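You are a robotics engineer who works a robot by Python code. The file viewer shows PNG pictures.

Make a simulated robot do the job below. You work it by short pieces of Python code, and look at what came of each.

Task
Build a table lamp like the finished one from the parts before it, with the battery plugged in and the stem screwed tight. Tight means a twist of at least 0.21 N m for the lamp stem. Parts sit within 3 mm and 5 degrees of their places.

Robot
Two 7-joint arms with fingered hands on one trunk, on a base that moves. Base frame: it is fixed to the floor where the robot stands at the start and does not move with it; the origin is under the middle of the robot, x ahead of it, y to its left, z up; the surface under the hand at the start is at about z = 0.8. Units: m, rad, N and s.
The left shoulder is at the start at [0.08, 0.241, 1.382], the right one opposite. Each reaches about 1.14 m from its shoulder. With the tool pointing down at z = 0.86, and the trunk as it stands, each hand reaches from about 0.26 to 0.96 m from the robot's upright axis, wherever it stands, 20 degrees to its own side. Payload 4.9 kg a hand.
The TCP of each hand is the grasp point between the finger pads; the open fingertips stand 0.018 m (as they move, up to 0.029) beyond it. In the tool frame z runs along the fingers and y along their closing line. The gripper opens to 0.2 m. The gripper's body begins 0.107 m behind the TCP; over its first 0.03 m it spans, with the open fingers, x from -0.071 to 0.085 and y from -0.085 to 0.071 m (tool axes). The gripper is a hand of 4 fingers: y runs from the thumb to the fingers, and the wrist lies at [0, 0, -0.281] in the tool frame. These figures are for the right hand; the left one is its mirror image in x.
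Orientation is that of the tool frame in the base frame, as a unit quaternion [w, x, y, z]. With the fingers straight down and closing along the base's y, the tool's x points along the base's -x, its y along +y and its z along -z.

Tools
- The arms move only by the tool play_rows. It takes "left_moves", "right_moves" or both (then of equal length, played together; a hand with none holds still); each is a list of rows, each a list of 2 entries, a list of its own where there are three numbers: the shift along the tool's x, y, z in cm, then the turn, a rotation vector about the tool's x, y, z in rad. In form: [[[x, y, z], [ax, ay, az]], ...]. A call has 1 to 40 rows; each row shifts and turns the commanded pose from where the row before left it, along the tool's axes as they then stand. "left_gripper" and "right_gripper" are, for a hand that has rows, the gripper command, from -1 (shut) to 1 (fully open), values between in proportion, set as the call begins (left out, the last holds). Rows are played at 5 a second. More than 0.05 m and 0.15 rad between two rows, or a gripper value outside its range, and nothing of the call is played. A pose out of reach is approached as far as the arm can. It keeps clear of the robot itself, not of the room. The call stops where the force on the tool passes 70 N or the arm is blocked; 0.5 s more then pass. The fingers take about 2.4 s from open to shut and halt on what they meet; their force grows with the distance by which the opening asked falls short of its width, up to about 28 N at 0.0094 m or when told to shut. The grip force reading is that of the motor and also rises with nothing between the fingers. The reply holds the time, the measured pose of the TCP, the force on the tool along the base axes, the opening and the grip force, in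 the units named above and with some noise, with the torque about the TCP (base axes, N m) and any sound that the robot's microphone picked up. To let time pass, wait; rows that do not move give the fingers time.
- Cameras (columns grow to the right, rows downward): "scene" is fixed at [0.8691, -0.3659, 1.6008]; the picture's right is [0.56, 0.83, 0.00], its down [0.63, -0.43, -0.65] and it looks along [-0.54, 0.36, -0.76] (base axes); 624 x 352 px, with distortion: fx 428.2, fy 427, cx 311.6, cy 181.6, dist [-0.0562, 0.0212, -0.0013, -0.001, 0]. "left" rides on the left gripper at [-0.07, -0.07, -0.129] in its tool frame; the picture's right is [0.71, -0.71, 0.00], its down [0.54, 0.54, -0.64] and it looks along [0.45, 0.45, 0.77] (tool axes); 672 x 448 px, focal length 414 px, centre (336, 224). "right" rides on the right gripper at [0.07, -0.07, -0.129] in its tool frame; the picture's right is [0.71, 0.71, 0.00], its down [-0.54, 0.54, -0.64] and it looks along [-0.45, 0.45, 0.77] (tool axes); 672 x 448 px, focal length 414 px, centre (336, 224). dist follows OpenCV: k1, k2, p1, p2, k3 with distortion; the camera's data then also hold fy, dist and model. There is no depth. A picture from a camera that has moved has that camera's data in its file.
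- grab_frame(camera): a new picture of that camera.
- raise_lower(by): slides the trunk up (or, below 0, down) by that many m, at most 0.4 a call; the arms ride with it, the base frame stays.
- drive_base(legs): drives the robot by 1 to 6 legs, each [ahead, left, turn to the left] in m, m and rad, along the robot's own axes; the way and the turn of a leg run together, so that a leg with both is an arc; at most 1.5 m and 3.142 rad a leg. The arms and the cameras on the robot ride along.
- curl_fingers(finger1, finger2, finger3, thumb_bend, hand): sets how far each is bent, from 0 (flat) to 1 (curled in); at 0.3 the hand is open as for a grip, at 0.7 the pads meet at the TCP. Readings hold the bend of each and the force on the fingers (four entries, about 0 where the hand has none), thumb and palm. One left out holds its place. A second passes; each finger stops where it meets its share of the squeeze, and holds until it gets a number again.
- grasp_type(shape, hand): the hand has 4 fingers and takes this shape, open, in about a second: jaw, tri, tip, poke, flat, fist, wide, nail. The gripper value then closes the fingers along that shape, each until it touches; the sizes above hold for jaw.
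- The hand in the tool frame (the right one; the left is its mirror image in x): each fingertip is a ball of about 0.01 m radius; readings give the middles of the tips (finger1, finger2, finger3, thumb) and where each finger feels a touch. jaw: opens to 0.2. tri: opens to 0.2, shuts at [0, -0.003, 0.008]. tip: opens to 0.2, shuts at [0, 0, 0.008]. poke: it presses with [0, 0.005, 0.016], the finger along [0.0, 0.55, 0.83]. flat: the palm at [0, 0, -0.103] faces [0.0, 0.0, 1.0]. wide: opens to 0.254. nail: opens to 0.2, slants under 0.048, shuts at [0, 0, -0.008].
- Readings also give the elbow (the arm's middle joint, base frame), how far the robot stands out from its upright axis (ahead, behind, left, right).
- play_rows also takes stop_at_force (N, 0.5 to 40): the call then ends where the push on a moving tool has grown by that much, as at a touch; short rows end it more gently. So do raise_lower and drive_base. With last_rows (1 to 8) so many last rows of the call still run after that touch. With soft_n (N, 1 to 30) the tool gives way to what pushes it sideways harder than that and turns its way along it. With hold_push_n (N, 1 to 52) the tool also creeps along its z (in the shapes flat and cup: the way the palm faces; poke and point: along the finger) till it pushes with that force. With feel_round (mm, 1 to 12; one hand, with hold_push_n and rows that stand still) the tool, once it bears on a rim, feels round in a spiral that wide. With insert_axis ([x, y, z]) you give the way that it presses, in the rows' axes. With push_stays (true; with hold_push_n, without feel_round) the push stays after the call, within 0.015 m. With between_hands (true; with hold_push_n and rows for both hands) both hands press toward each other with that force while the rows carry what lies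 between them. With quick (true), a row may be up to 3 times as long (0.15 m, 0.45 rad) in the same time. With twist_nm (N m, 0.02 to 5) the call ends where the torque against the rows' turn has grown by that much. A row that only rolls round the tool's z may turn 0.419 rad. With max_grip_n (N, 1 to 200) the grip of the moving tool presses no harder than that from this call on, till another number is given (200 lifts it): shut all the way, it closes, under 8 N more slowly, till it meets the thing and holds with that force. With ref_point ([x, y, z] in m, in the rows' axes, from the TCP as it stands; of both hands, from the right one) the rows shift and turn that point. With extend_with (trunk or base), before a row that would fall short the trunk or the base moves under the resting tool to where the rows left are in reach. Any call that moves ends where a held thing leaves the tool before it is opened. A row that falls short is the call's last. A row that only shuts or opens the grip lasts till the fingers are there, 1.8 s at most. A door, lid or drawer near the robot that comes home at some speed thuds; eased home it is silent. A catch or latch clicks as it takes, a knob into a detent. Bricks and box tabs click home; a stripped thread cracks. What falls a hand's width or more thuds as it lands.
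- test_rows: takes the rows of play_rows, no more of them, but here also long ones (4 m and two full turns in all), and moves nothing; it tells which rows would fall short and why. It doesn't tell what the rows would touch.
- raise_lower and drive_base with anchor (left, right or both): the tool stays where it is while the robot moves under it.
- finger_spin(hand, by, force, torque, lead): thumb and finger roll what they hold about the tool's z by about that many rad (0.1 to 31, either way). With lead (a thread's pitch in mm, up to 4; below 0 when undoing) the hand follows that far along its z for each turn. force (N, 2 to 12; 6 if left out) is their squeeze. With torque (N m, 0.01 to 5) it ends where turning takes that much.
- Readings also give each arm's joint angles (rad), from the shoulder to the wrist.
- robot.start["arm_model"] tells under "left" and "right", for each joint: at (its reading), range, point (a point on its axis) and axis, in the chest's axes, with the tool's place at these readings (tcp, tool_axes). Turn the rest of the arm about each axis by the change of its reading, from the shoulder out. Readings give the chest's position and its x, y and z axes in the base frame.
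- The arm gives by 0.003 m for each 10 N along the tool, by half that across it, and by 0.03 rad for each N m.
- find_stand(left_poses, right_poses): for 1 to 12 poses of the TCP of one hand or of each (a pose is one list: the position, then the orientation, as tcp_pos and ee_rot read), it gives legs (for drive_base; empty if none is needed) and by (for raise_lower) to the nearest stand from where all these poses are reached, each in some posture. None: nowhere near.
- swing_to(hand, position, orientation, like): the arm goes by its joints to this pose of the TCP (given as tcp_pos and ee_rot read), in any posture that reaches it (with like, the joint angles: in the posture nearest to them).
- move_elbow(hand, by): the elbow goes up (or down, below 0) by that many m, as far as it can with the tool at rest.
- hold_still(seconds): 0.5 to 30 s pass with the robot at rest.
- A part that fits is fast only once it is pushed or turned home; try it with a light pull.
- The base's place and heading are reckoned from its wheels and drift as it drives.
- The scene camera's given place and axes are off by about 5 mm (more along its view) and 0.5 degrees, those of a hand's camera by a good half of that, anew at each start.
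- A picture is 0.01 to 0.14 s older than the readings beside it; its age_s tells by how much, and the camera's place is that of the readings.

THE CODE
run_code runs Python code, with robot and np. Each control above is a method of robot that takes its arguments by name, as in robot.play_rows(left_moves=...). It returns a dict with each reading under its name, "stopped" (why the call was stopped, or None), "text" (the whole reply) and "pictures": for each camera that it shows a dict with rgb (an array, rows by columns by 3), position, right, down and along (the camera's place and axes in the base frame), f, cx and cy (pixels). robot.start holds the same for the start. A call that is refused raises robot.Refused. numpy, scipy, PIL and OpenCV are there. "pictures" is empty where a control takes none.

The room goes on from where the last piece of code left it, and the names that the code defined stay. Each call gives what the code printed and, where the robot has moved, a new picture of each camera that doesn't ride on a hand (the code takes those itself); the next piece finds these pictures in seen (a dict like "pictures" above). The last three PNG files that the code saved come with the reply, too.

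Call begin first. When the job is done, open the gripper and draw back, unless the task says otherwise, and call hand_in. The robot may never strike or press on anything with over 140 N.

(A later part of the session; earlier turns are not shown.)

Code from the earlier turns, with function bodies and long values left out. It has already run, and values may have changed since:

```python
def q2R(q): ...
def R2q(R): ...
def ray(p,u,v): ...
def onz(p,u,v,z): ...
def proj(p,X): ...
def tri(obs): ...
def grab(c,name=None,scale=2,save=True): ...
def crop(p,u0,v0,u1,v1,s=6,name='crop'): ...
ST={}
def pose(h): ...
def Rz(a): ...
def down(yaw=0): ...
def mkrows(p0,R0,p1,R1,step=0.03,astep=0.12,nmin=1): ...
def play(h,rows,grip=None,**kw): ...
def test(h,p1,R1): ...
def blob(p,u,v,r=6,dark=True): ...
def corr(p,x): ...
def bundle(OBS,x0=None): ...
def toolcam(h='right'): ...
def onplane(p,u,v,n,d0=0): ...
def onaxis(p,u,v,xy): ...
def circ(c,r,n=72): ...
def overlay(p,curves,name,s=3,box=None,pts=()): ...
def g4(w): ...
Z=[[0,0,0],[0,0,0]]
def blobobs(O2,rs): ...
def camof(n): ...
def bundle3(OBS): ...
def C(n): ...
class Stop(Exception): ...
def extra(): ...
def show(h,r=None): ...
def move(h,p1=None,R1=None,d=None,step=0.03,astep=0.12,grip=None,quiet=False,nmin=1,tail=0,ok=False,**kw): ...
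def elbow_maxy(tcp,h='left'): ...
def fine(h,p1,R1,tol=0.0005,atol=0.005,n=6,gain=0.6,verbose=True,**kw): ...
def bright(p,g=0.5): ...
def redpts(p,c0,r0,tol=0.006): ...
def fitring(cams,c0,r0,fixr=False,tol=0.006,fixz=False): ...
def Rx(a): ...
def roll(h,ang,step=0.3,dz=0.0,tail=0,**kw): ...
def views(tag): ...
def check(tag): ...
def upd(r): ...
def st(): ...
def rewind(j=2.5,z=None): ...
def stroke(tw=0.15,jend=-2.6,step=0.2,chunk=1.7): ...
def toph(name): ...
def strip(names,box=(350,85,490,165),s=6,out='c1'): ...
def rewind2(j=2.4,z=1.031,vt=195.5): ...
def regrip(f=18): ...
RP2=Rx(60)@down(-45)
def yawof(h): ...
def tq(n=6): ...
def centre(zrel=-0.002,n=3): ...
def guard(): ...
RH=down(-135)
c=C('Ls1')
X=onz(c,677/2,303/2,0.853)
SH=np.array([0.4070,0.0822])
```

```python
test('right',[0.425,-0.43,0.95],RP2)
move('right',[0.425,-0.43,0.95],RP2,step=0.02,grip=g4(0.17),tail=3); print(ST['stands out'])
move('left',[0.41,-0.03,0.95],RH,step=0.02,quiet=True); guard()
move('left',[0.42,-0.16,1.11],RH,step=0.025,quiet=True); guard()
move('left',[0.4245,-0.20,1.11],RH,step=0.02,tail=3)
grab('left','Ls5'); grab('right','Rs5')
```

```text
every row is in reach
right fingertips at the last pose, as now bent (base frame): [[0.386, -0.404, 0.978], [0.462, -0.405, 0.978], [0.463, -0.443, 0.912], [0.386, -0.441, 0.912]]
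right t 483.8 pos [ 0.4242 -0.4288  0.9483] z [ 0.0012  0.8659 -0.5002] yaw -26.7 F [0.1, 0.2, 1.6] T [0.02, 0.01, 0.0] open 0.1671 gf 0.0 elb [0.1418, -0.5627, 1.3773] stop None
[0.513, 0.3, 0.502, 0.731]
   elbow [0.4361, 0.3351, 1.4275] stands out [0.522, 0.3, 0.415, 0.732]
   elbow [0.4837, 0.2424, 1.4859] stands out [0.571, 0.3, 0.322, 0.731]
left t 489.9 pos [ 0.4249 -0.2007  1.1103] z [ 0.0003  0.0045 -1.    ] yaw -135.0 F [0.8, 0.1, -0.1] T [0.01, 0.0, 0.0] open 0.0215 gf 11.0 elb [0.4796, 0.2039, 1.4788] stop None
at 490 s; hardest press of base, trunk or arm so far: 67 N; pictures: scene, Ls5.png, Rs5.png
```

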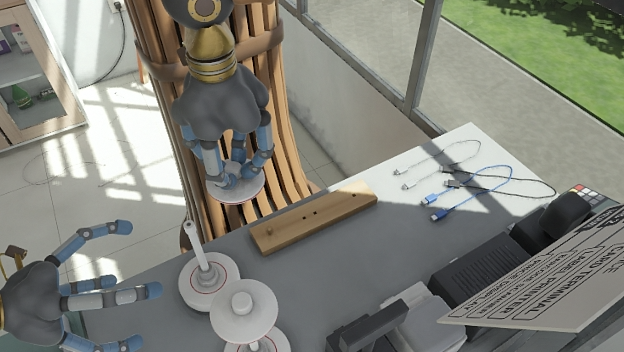

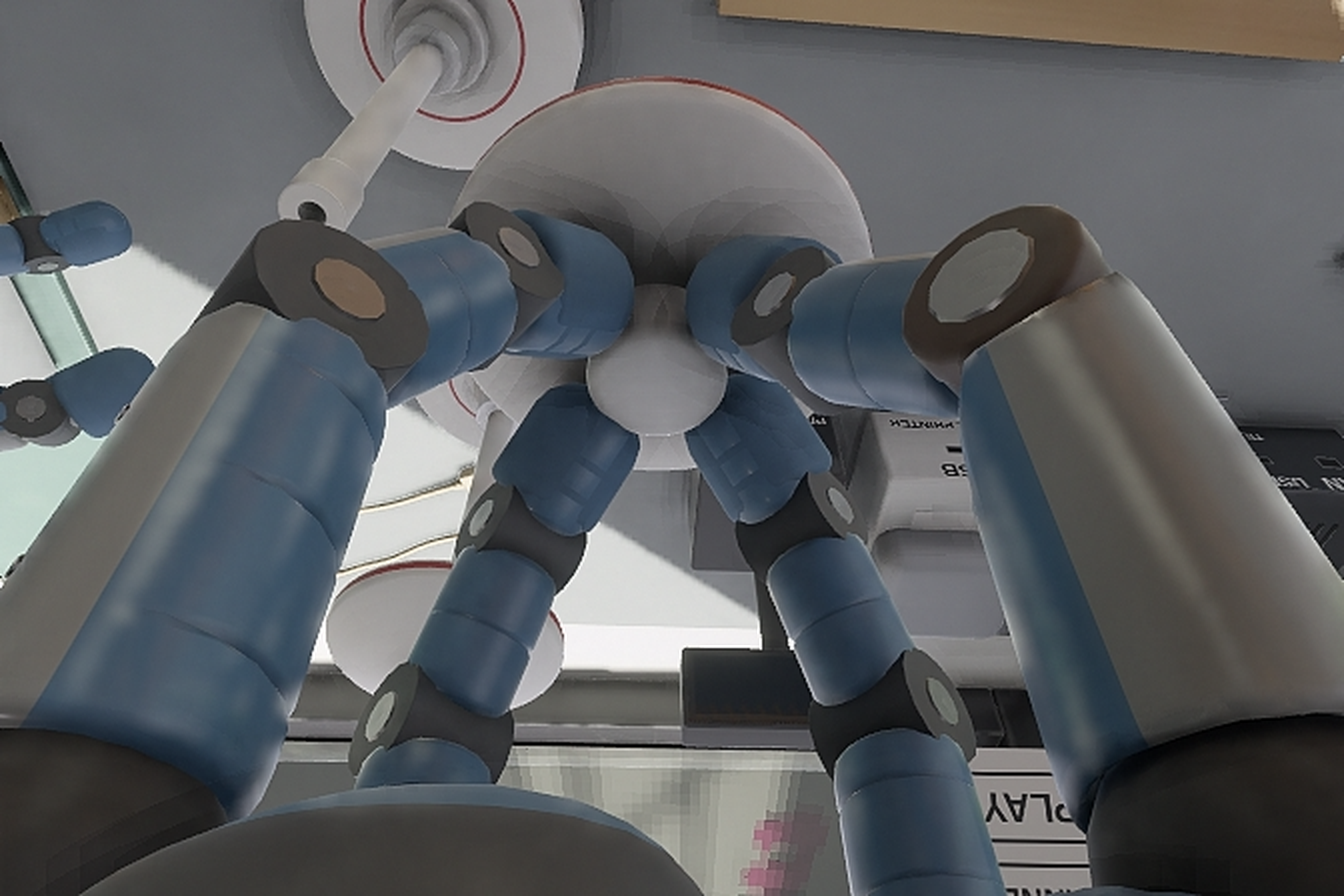

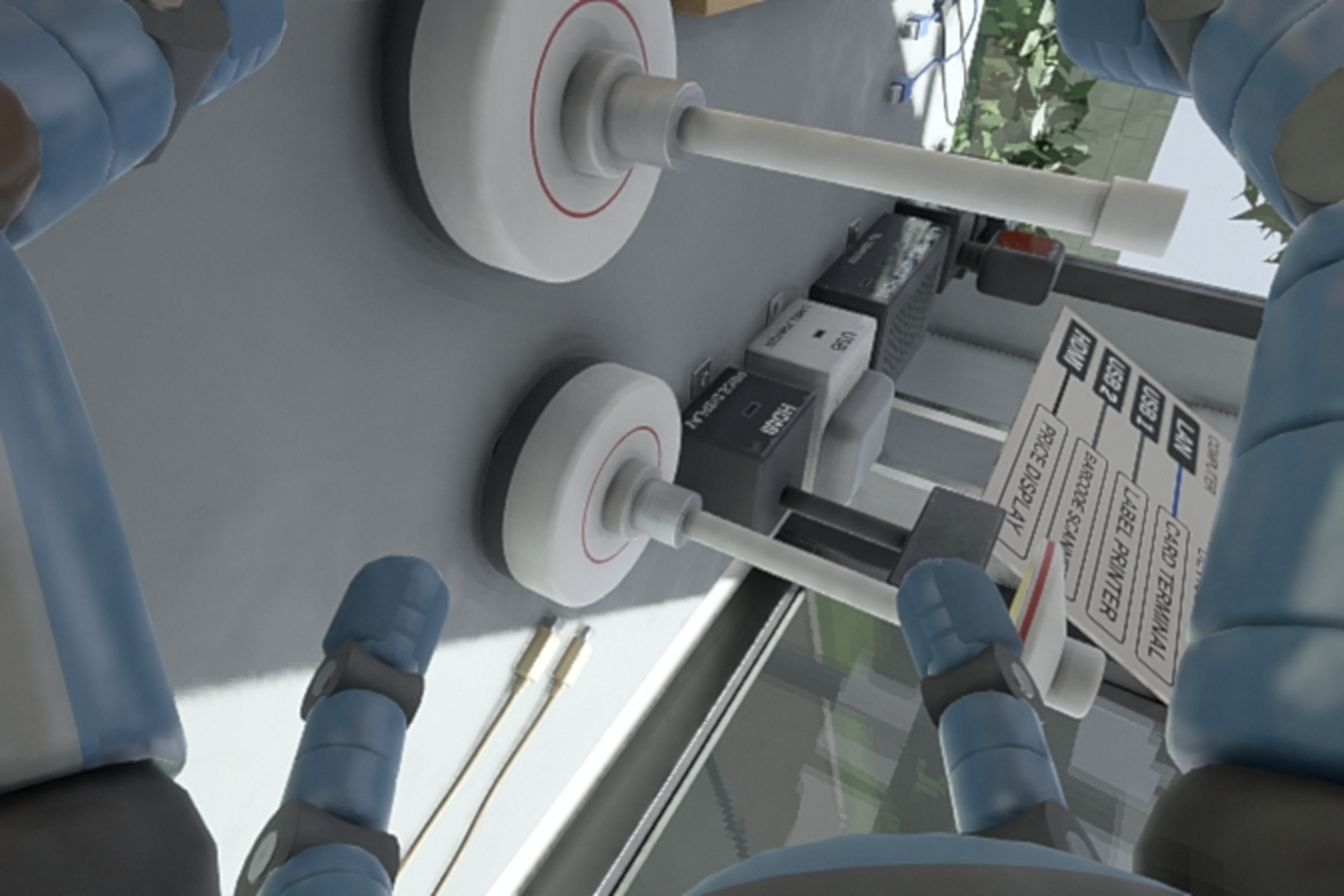

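```python
print('head by L',onz(C('Ls5'),312/2,214/2,1.0245),'ring',fitring([C('Ls5')],[0.425,-0.297,0.8432],0.035,fixr=True,fixz=True,tol=0.006))
print('head by L+R',tri([(C('Ls5'),312/2,214/2),(C('Rs5'),1176/2,222/2)]))
print('knob in tool',(onz(C('Ls5'),657/2,378/2,pose('left')[0][2]-0.004)-pose('left')[0]), ST['left_fingertips'])
RP3=Rx(70)@down(-45)
test('right',[0.425,-0.41,0.968],RP3)
move('right',[0.425,-0.41,0.968],RP3,step=0.01,astep=0.04,tail=2)
move('left',[0.4250,-0.2965,1.10],RH,step=0.015,tail=3,stop_at_force=4)
grab('left','Ls6'); grab('right','Rs6')
```

```text
head by L [ 0.4243 -0.2985  1.0245] ring (array([ 0.425 , -0.2995,  0.8432]), 0.035, [295], np.float64(0.54))
head by L+R (array([ 0.424 , -0.2984,  1.0245]), [array([ 0.1, -0.4]), array([0.1, 0.5])])
knob in tool [-0.0027 -0.0033 -0.004 ] [[-0.0211, 0.0001, 0.0086], [-0.0016, 0.022, 0.0074], [0.0191, -0.0019, 0.0092], [0.0007, -0.0207, 0.0083]]
every row is in reach
right fingertips at the last pose, as now bent (base frame): [[0.358, -0.38, 1.028], [0.492, -0.381, 1.03], [0.492, -0.425, 0.904], [0.358, -0.427, 0.903]]
right t 491.8 pos [ 0.4244 -0.4127  0.9693] z [ 0.0028  0.9397 -0.342 ] yaw -19.1 F [-0.6, 0.2, 0.0] T [-0.01, -0.01, 0.01] open 0.1671 gf 0.1 elb [0.159, -0.5457, 1.3604] stop None
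left t 497.5 pos [ 0.424  -0.2968  1.1005] z [ 0.0041 -0.0048 -1.    ] yaw -135.1 F [0.3, 0.4, -0.7] T [0.0, 0.0, 0.03] open 0.0218 gf 10.9 elb [0.4584, 0.1101, 1.4844] stop None
at 497 s; hardest press of base, trunk or arm so far: 67 N; pictures: scene, Ls6.png, Rs6.png
```

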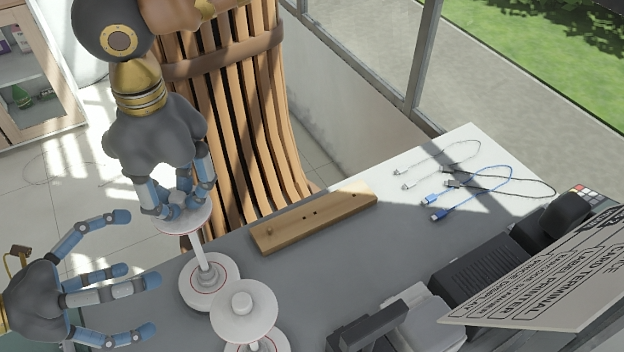

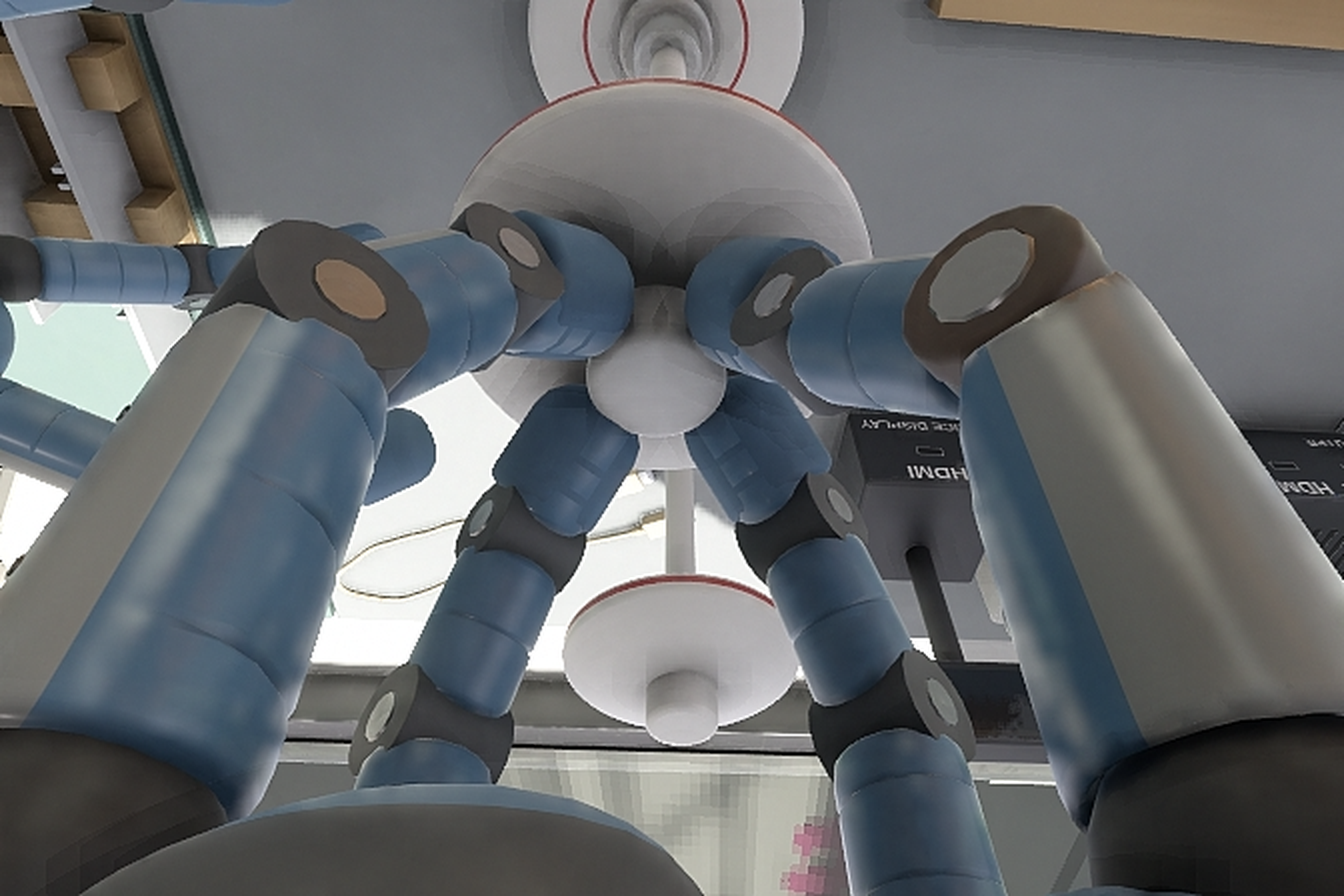

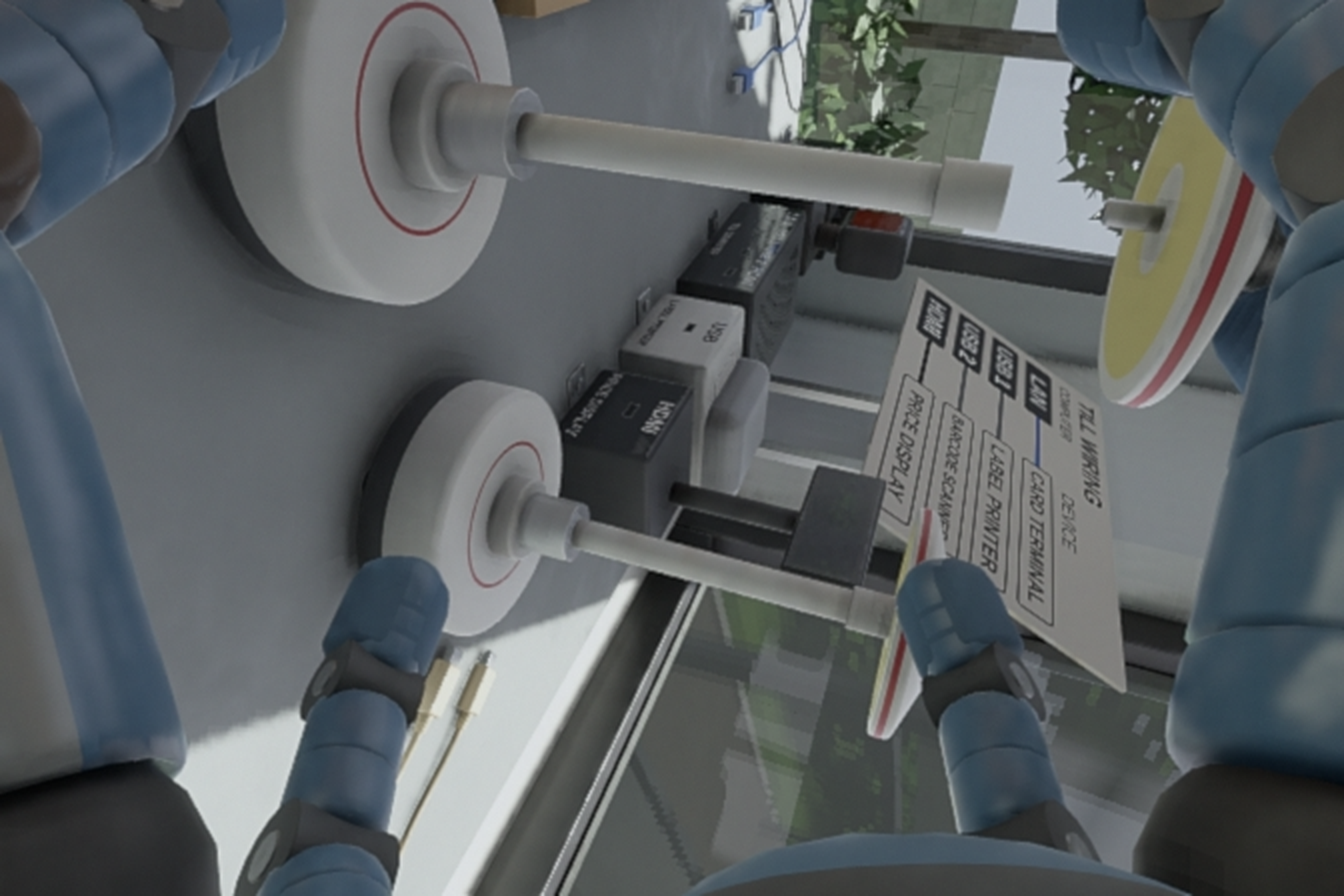

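```python
move('left',[0.4245,-0.2968,1.081],RH,step=0.004,tail=3,stop_at_force=3)
def chk2(tag):
    a=grab('right','Rs'+tag,save=False); l=grab('left','Ls'+tag,save=False); cl=C('Ls'+tag); pL=pose('left')[0]
    rg=fitring([cl],[0.425,-0.298,0.8432],0.035,fixr=True,fixz=True,tol=0.005); zb=pL[2]-0.0347
    bd=fitring([cl],[*pL[:2],zb],0.048,fixr=True,fixz=True,tol=0.004)
    print('ring',rg,'band',bd)
    crop(a,440,50,580,150,8,'c1')
    overlay(cl,[circ([*rg[0][:2],zb],.048),circ([*rg[0][:2],pL[2]-0.005],.014),circ(rg[0],.035)],'c2',5,(215,0,455,240))
chk2('7')
```

```text
left t 499.6 pos [ 0.4245 -0.2973  1.0796] z [-0.0018 -0.0008 -1.    ] yaw -135.1 F [-0.3, 0.8, -0.8] T [0.0, -0.02, 0.01] open 0.0214 gf 11.1 elb [0.4532, 0.1068, 1.4709] stop None
ring (array([ 0.4248, -0.2971,  0.8432]), 0.035, [247], np.float64(0.77)) band (array([ 0.4234, -0.2979,  1.0449]), 0.048, [333], np.float64(0.61))
at 500 s; hardest press of base, trunk or arm so far: 67 N; pictures: scene, c1.png, c2.png
```

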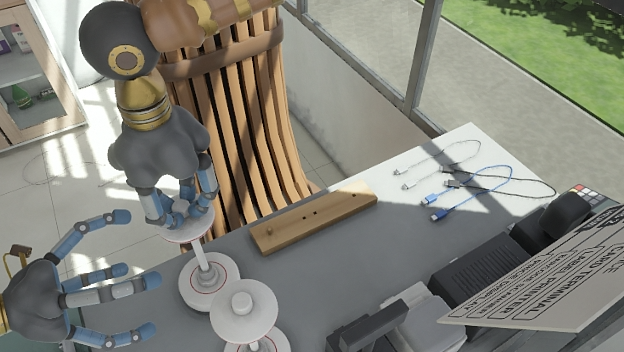

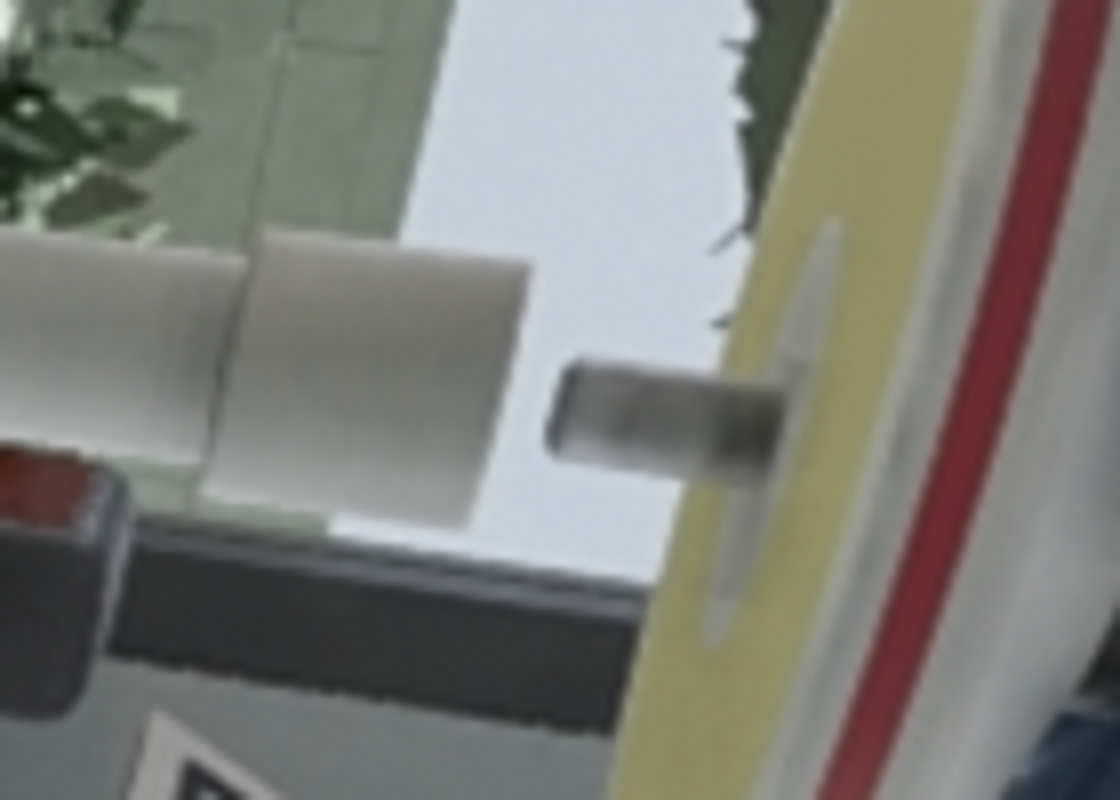

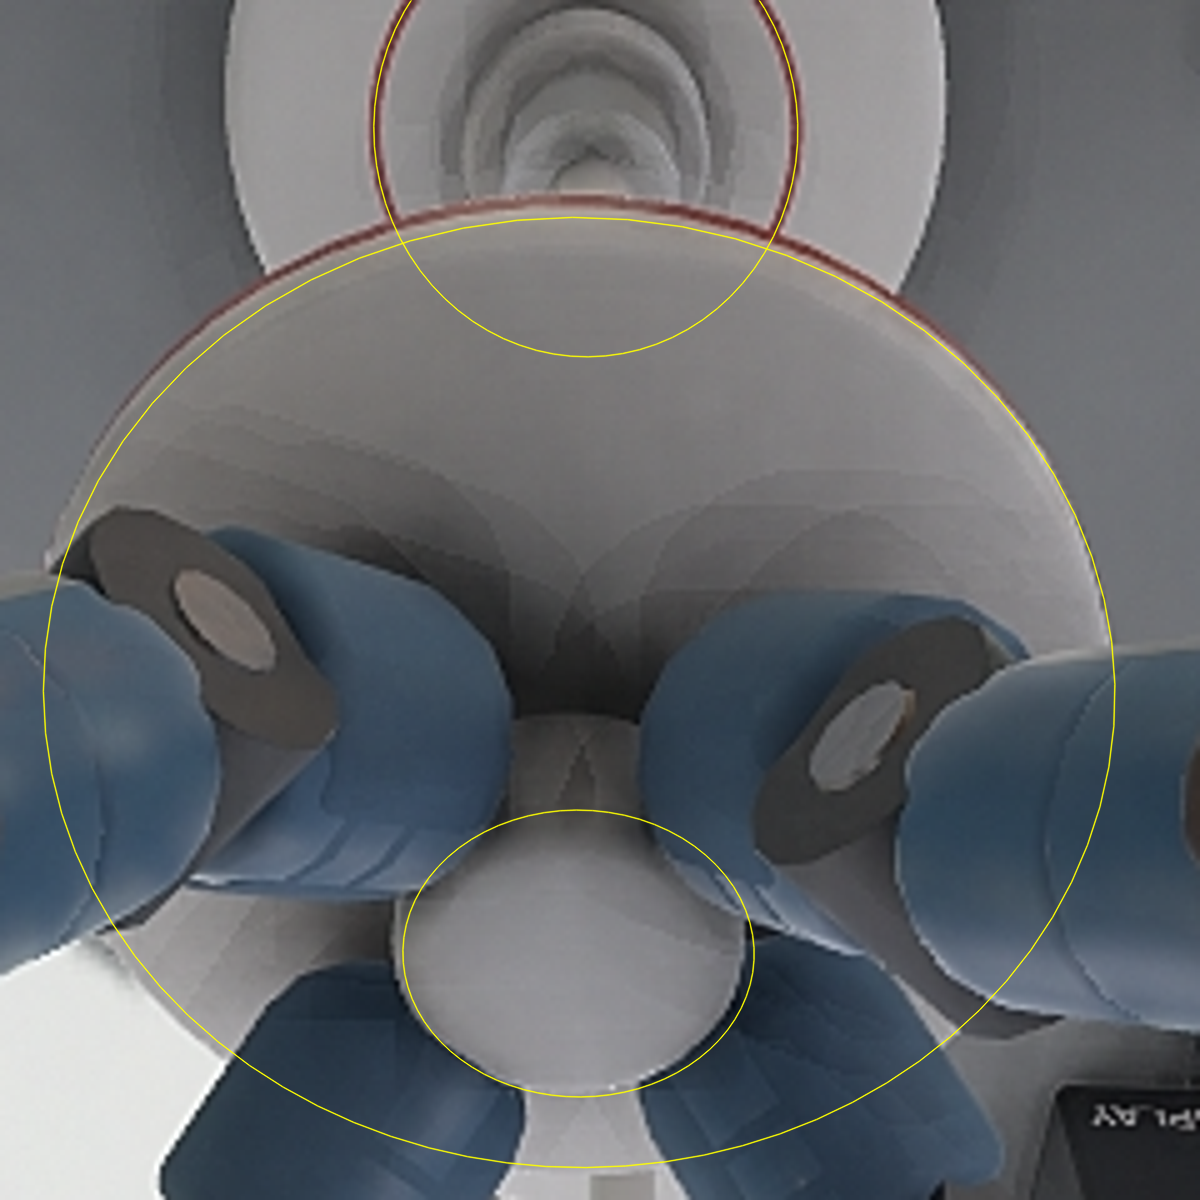

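```python
move('left',d=[0.0001,0.001,-0.001],tail=2)
r=play('left',[[[0,0,0.1],[0,0,0]]]*14,stop_at_force=3); show('left')
chk2('8')
```

```text
left t 500.7 pos [ 0.4253 -0.2972  1.079 ] z [-0.0018 -0.0008 -1.    ] yaw -135.1 F [0.6, 0.6, -0.7] T [0.02, 0.0, -0.01] open 0.0211 gf 11.2 elb [0.4545, 0.1075, 1.4745] stop None
left t 502.6 pos [ 0.426  -0.2961  1.0767] z [-0.0008  0.0018 -1.    ] yaw -135.1 F [0.3, 0.5, -0.2] T [0.04, -0.03, -0.03] open 0.021 gf 12.9 elb [0.4529, 0.1062, 1.4702] stop stopped in row 7 (left hand): the force on the tool changed by as much as was asked; the commanded pose now lies on the row's line, as far along as the tool got
   >> stopped in row 7 (left hand): the force on the tool changed by as much as was asked; the commanded pose now lies on the row's line, as far along as the tool got
ring (array([ 0.4248, -0.2989,  0.8432]), 0.035, [261], np.float64(0.83)) band (array([ 0.4238, -0.2983,  1.042 ]), 0.048, [330], np.float64(0.59))
at 503 s; hardest press of base, trunk or arm so far: 67 N; pictures: scene, c1.png, c2.png
```

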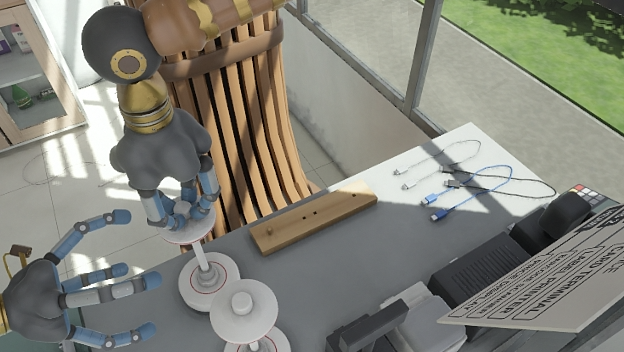

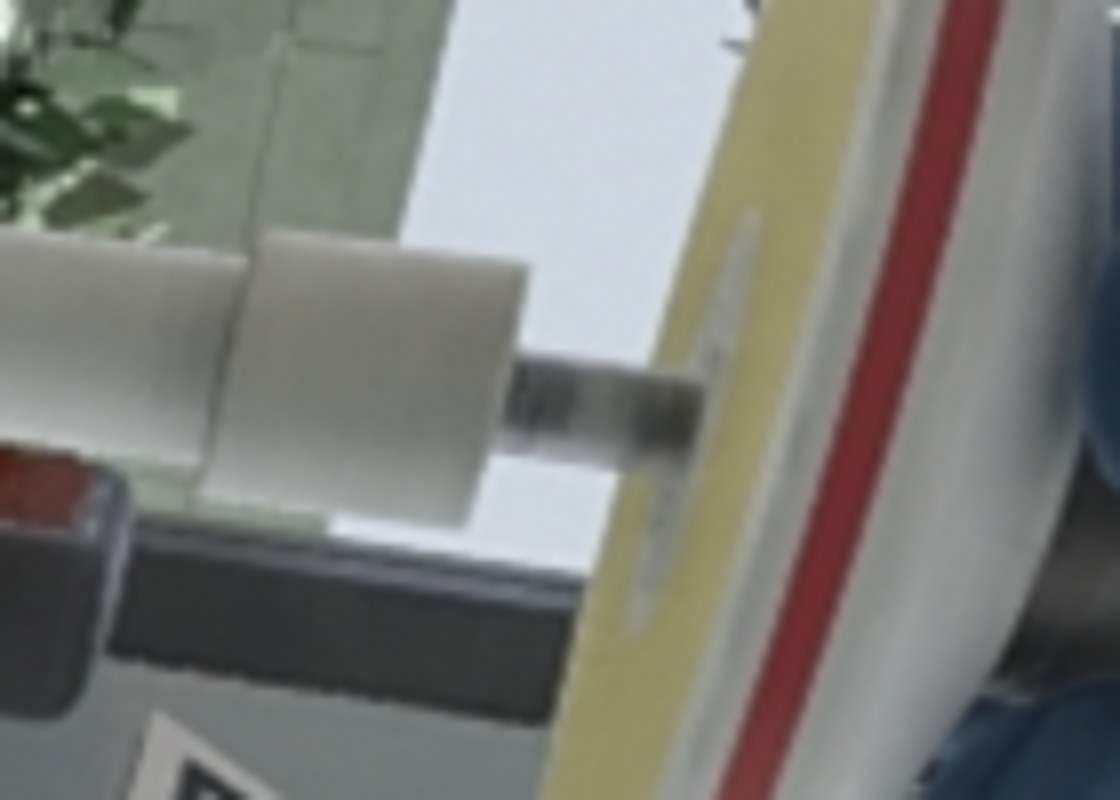

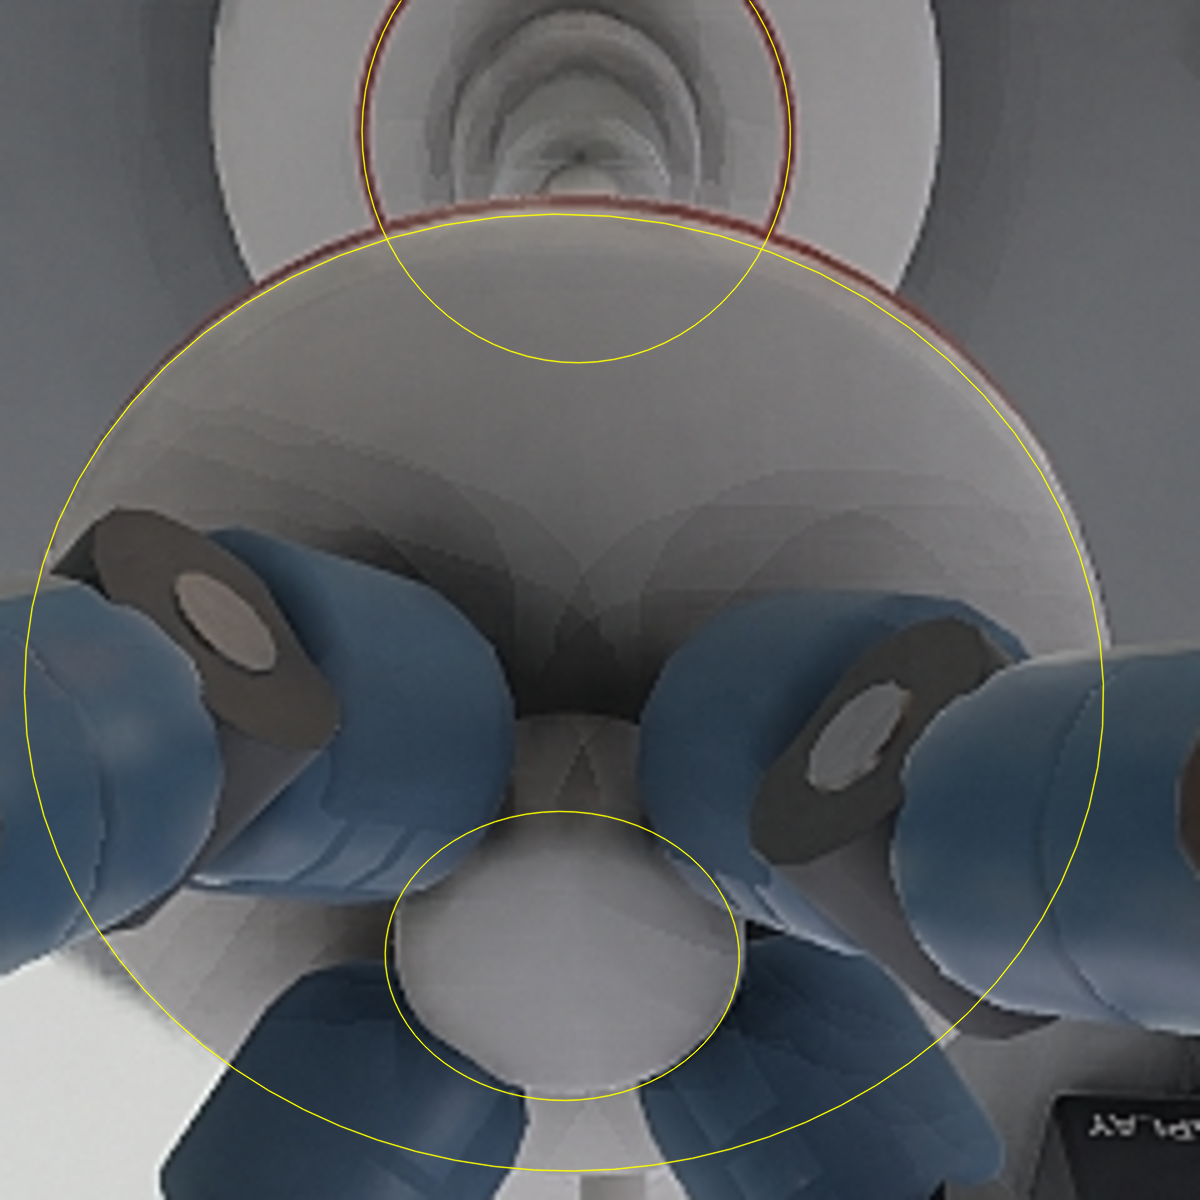

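```python
r=play('left',[Z]*12,hold_push_n=5); show('left'); print(ST.get('left_mean force'),ST['left_finger forces'])
a=grab('right','Rs9',save=False); crop(a,440,50,580,150,8,'c1')
```

```text
left t 505.5 pos [ 0.4255 -0.2962  1.0686] z [-0.0008  0.0018 -1.    ] yaw -135.1 F [0.8, 1.3, 3.5] T [0.11, -0.02, -0.02] open 0.0209 gf 16.4 elb [0.4494, 0.1046, 1.4677] stop None
[0.67, 1.28, 2.24] [19.6, 14.7, 17.6, 0.1, 15.4, 0.0]
at 505 s; hardest press of base, trunk or arm so far: 67 N; pictures: scene, c1.png
```

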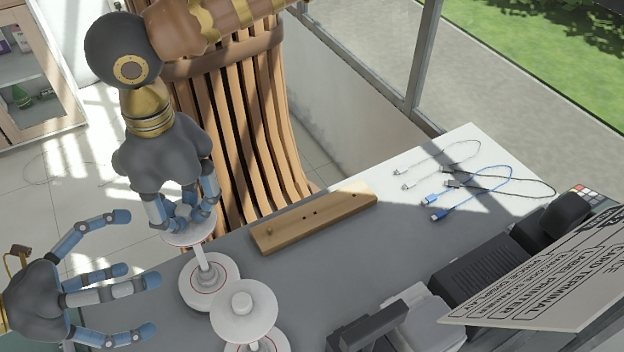

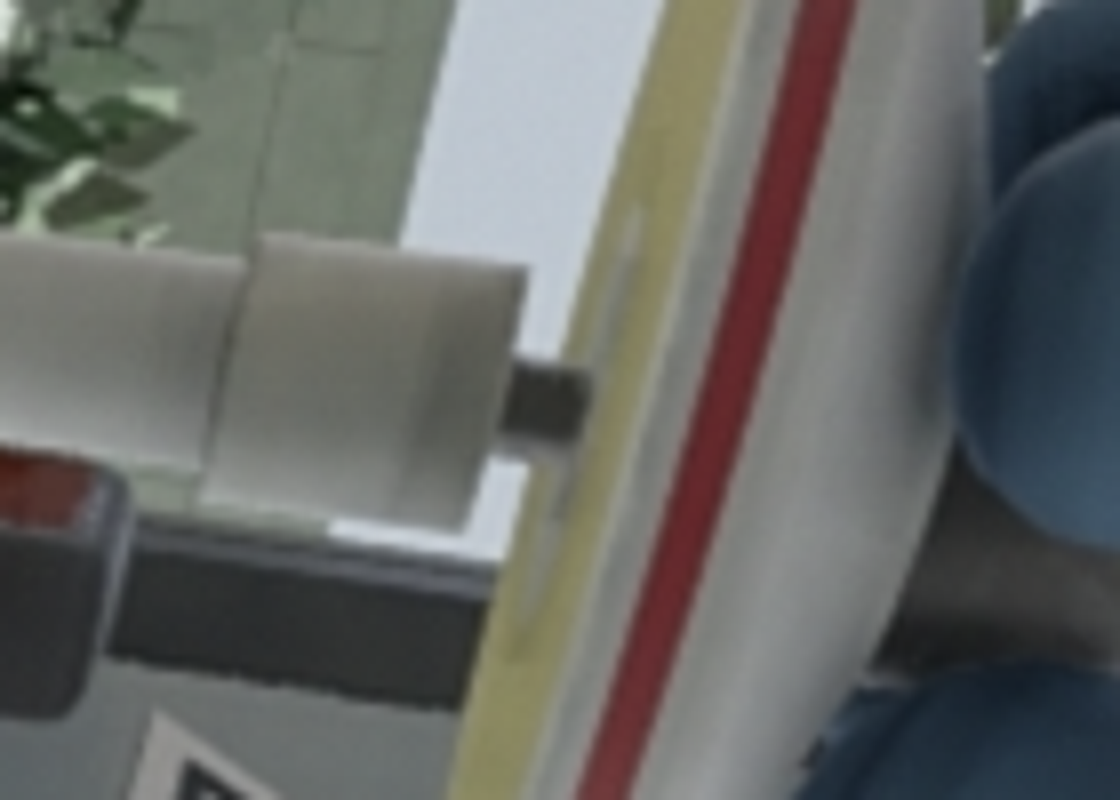

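```python
r=play('left',[Z]*14,hold_push_n=13); show('left'); print(ST.get('left_mean force'),ST['left_finger forces'])
a=grab('right','Rs10'); crop(a,440,50,580,150,8,'c1')
```

```text
left t 508.8 pos [ 0.4257 -0.2968  1.0622] z [ 0.0018  0.0008 -1.    ] yaw -135.0 F [1.1, 2.1, 12.5] T [0.09, -0.1, 0.03] open 0.0209 gf 15.7 elb [0.4468, 0.1029, 1.4659] stop None
   >> heard: snap
[0.85, 2.06, 9.52] [21.6, 14.0, 22.5, 0.0, 14.5, 0.0]
at 509 s; hardest press of base, trunk or arm so far: 67 N; pictures: scene, Rs10.png, c1.png
```

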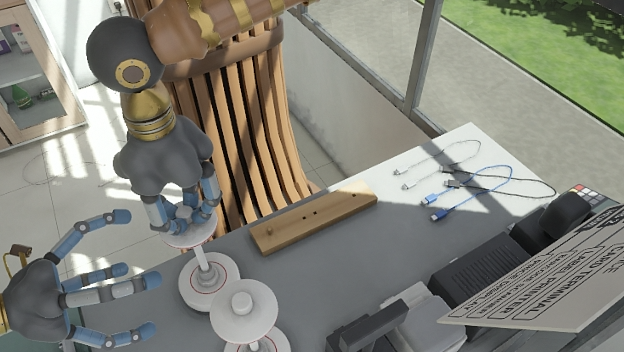

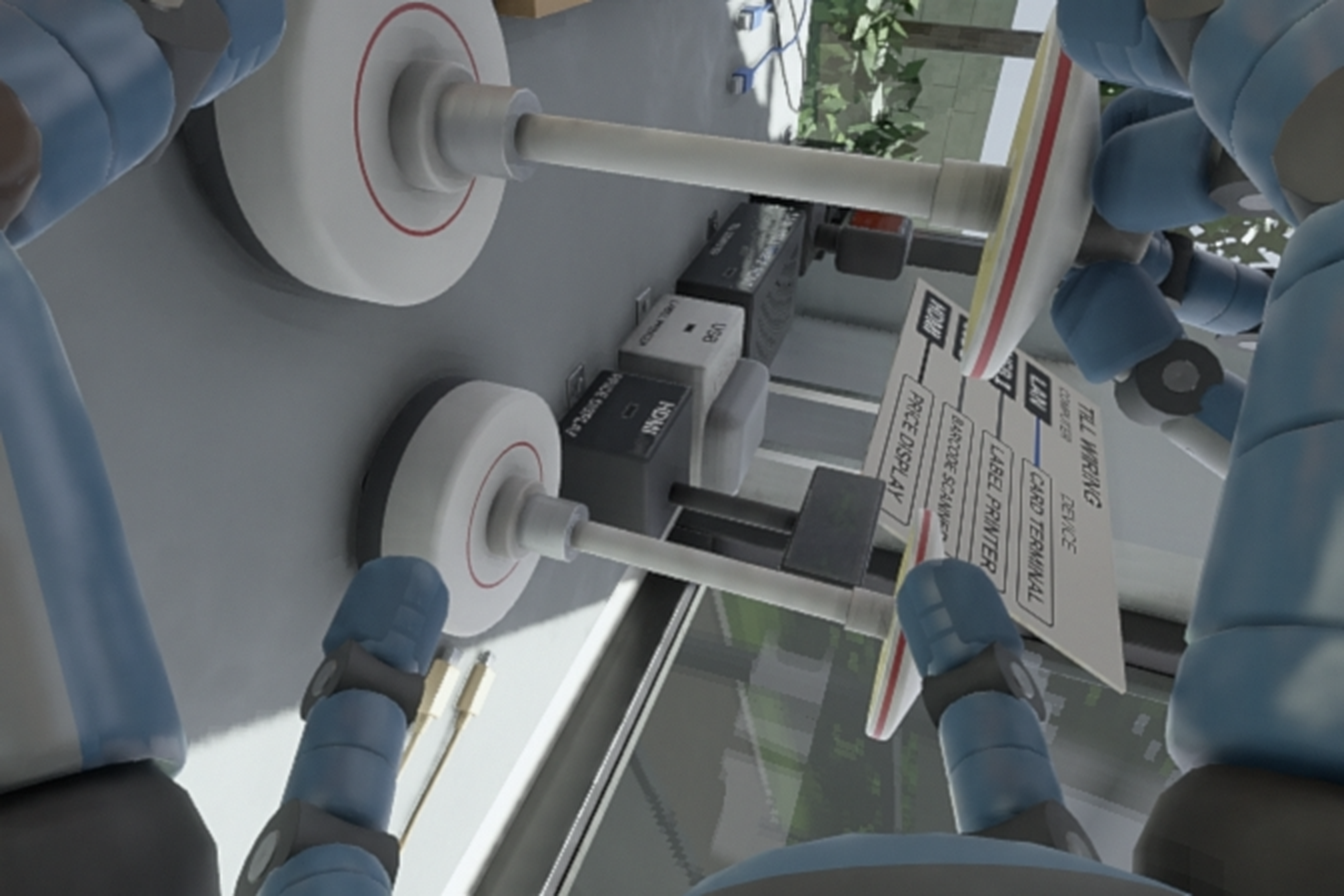

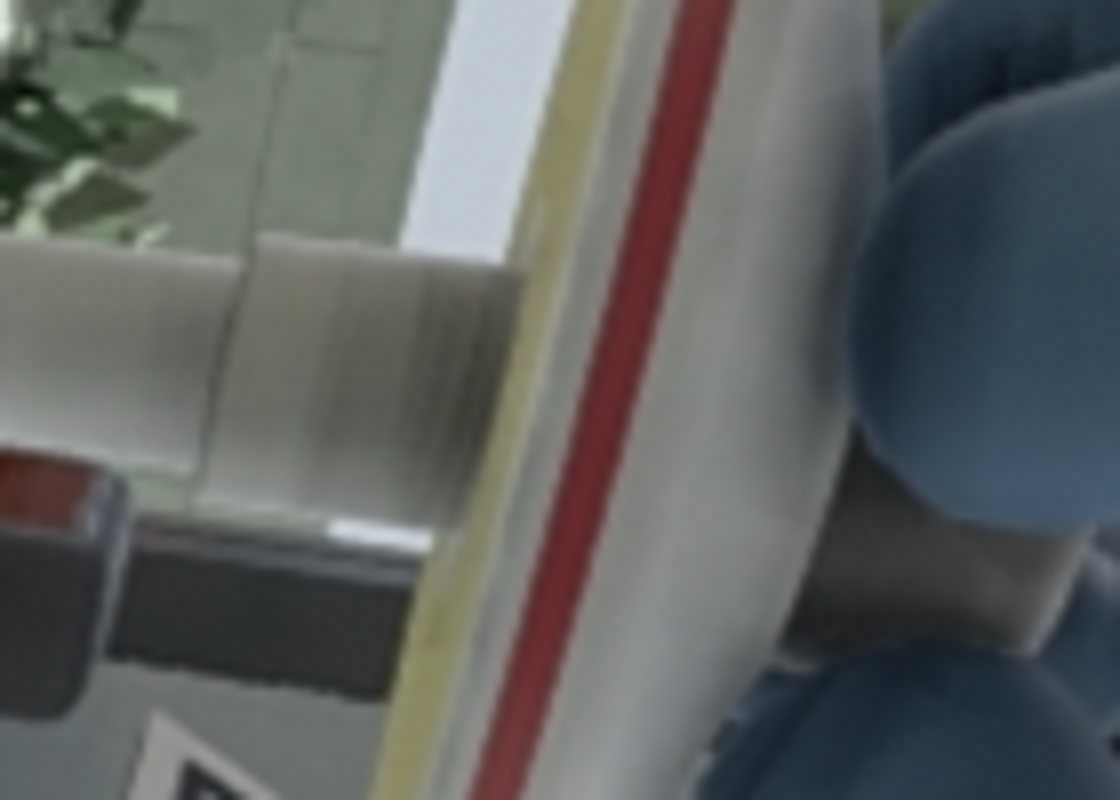

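```python
for i in range(12):
    dz=0.1 if ST['left_mean force'][2]>2 else 0.04
    play('left',[[[0,0,-dz],[0,0,0]],Z,Z,Z]); print(ST['left_tcp_pos'],ST.get('left_mean force')); extra()
    if ST['left_mean force'][2]<-1.5: break
a=grab('right','Rs11',save=False); crop(a,440,50,580,150,8,'c1')
play('left',[[[0,0,0.05],[0,0,0]],Z])
play('left',[Z]*6,g4(0.06)); show('left')
move('left',d=[0,0,0.04],step=0.008,stop_at_force=4,quiet=True)
move('left',d=[0,0.03,0.08],step=0.02,grip=g4(0.14),tail=3); guard()
grab('right','Rs12'); grab('left','Ls12')
```

```text
[0.4259, -0.2969, 1.0621] [-0.5, 1.99, 11.58]
[0.4258, -0.2968, 1.0621] [-0.49, 0.58, 9.71]
[0.4256, -0.2968, 1.0621] [0.58, 1.39, 7.28]
[0.4255, -0.2969, 1.0622] [1.05, 1.48, 5.12]
[0.4254, -0.2969, 1.0623] [1.35, 0.36, 0.32]
[0.4257, -0.2971, 1.0624] [0.66, 1.39, 0.06]
[0.4256, -0.2971, 1.0625] [0.93, 1.12, -3.14]
left t 521.1 pos [ 0.4245 -0.2956  1.0636] z [ 0.  0. -1.] yaw -135.0 F [-1.1, -0.2, -0.1] T [0.01, -0.02, 0.0] open 0.0596 gf 0.1 elb [0.4471, 0.1054, 1.465] stop None
left t 524.9 pos [ 0.4269 -0.2645  1.1827] z [-0.0082 -0.0012 -1.    ] yaw -135.0 F [0.7, 0.0, 0.7] T [-0.01, 0.0, 0.01] open 0.1392 gf 0.1 elb [0.4842, 0.1507, 1.5135] stop None
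   elbow [0.4842, 0.1507, 1.5135] stands out [0.571, 0.3, 0.323, 0.731]
at 525 s; hardest press of base, trunk or arm so far: 67 N; pictures: scene, c1.png, Rs12.png, Ls12.png
```

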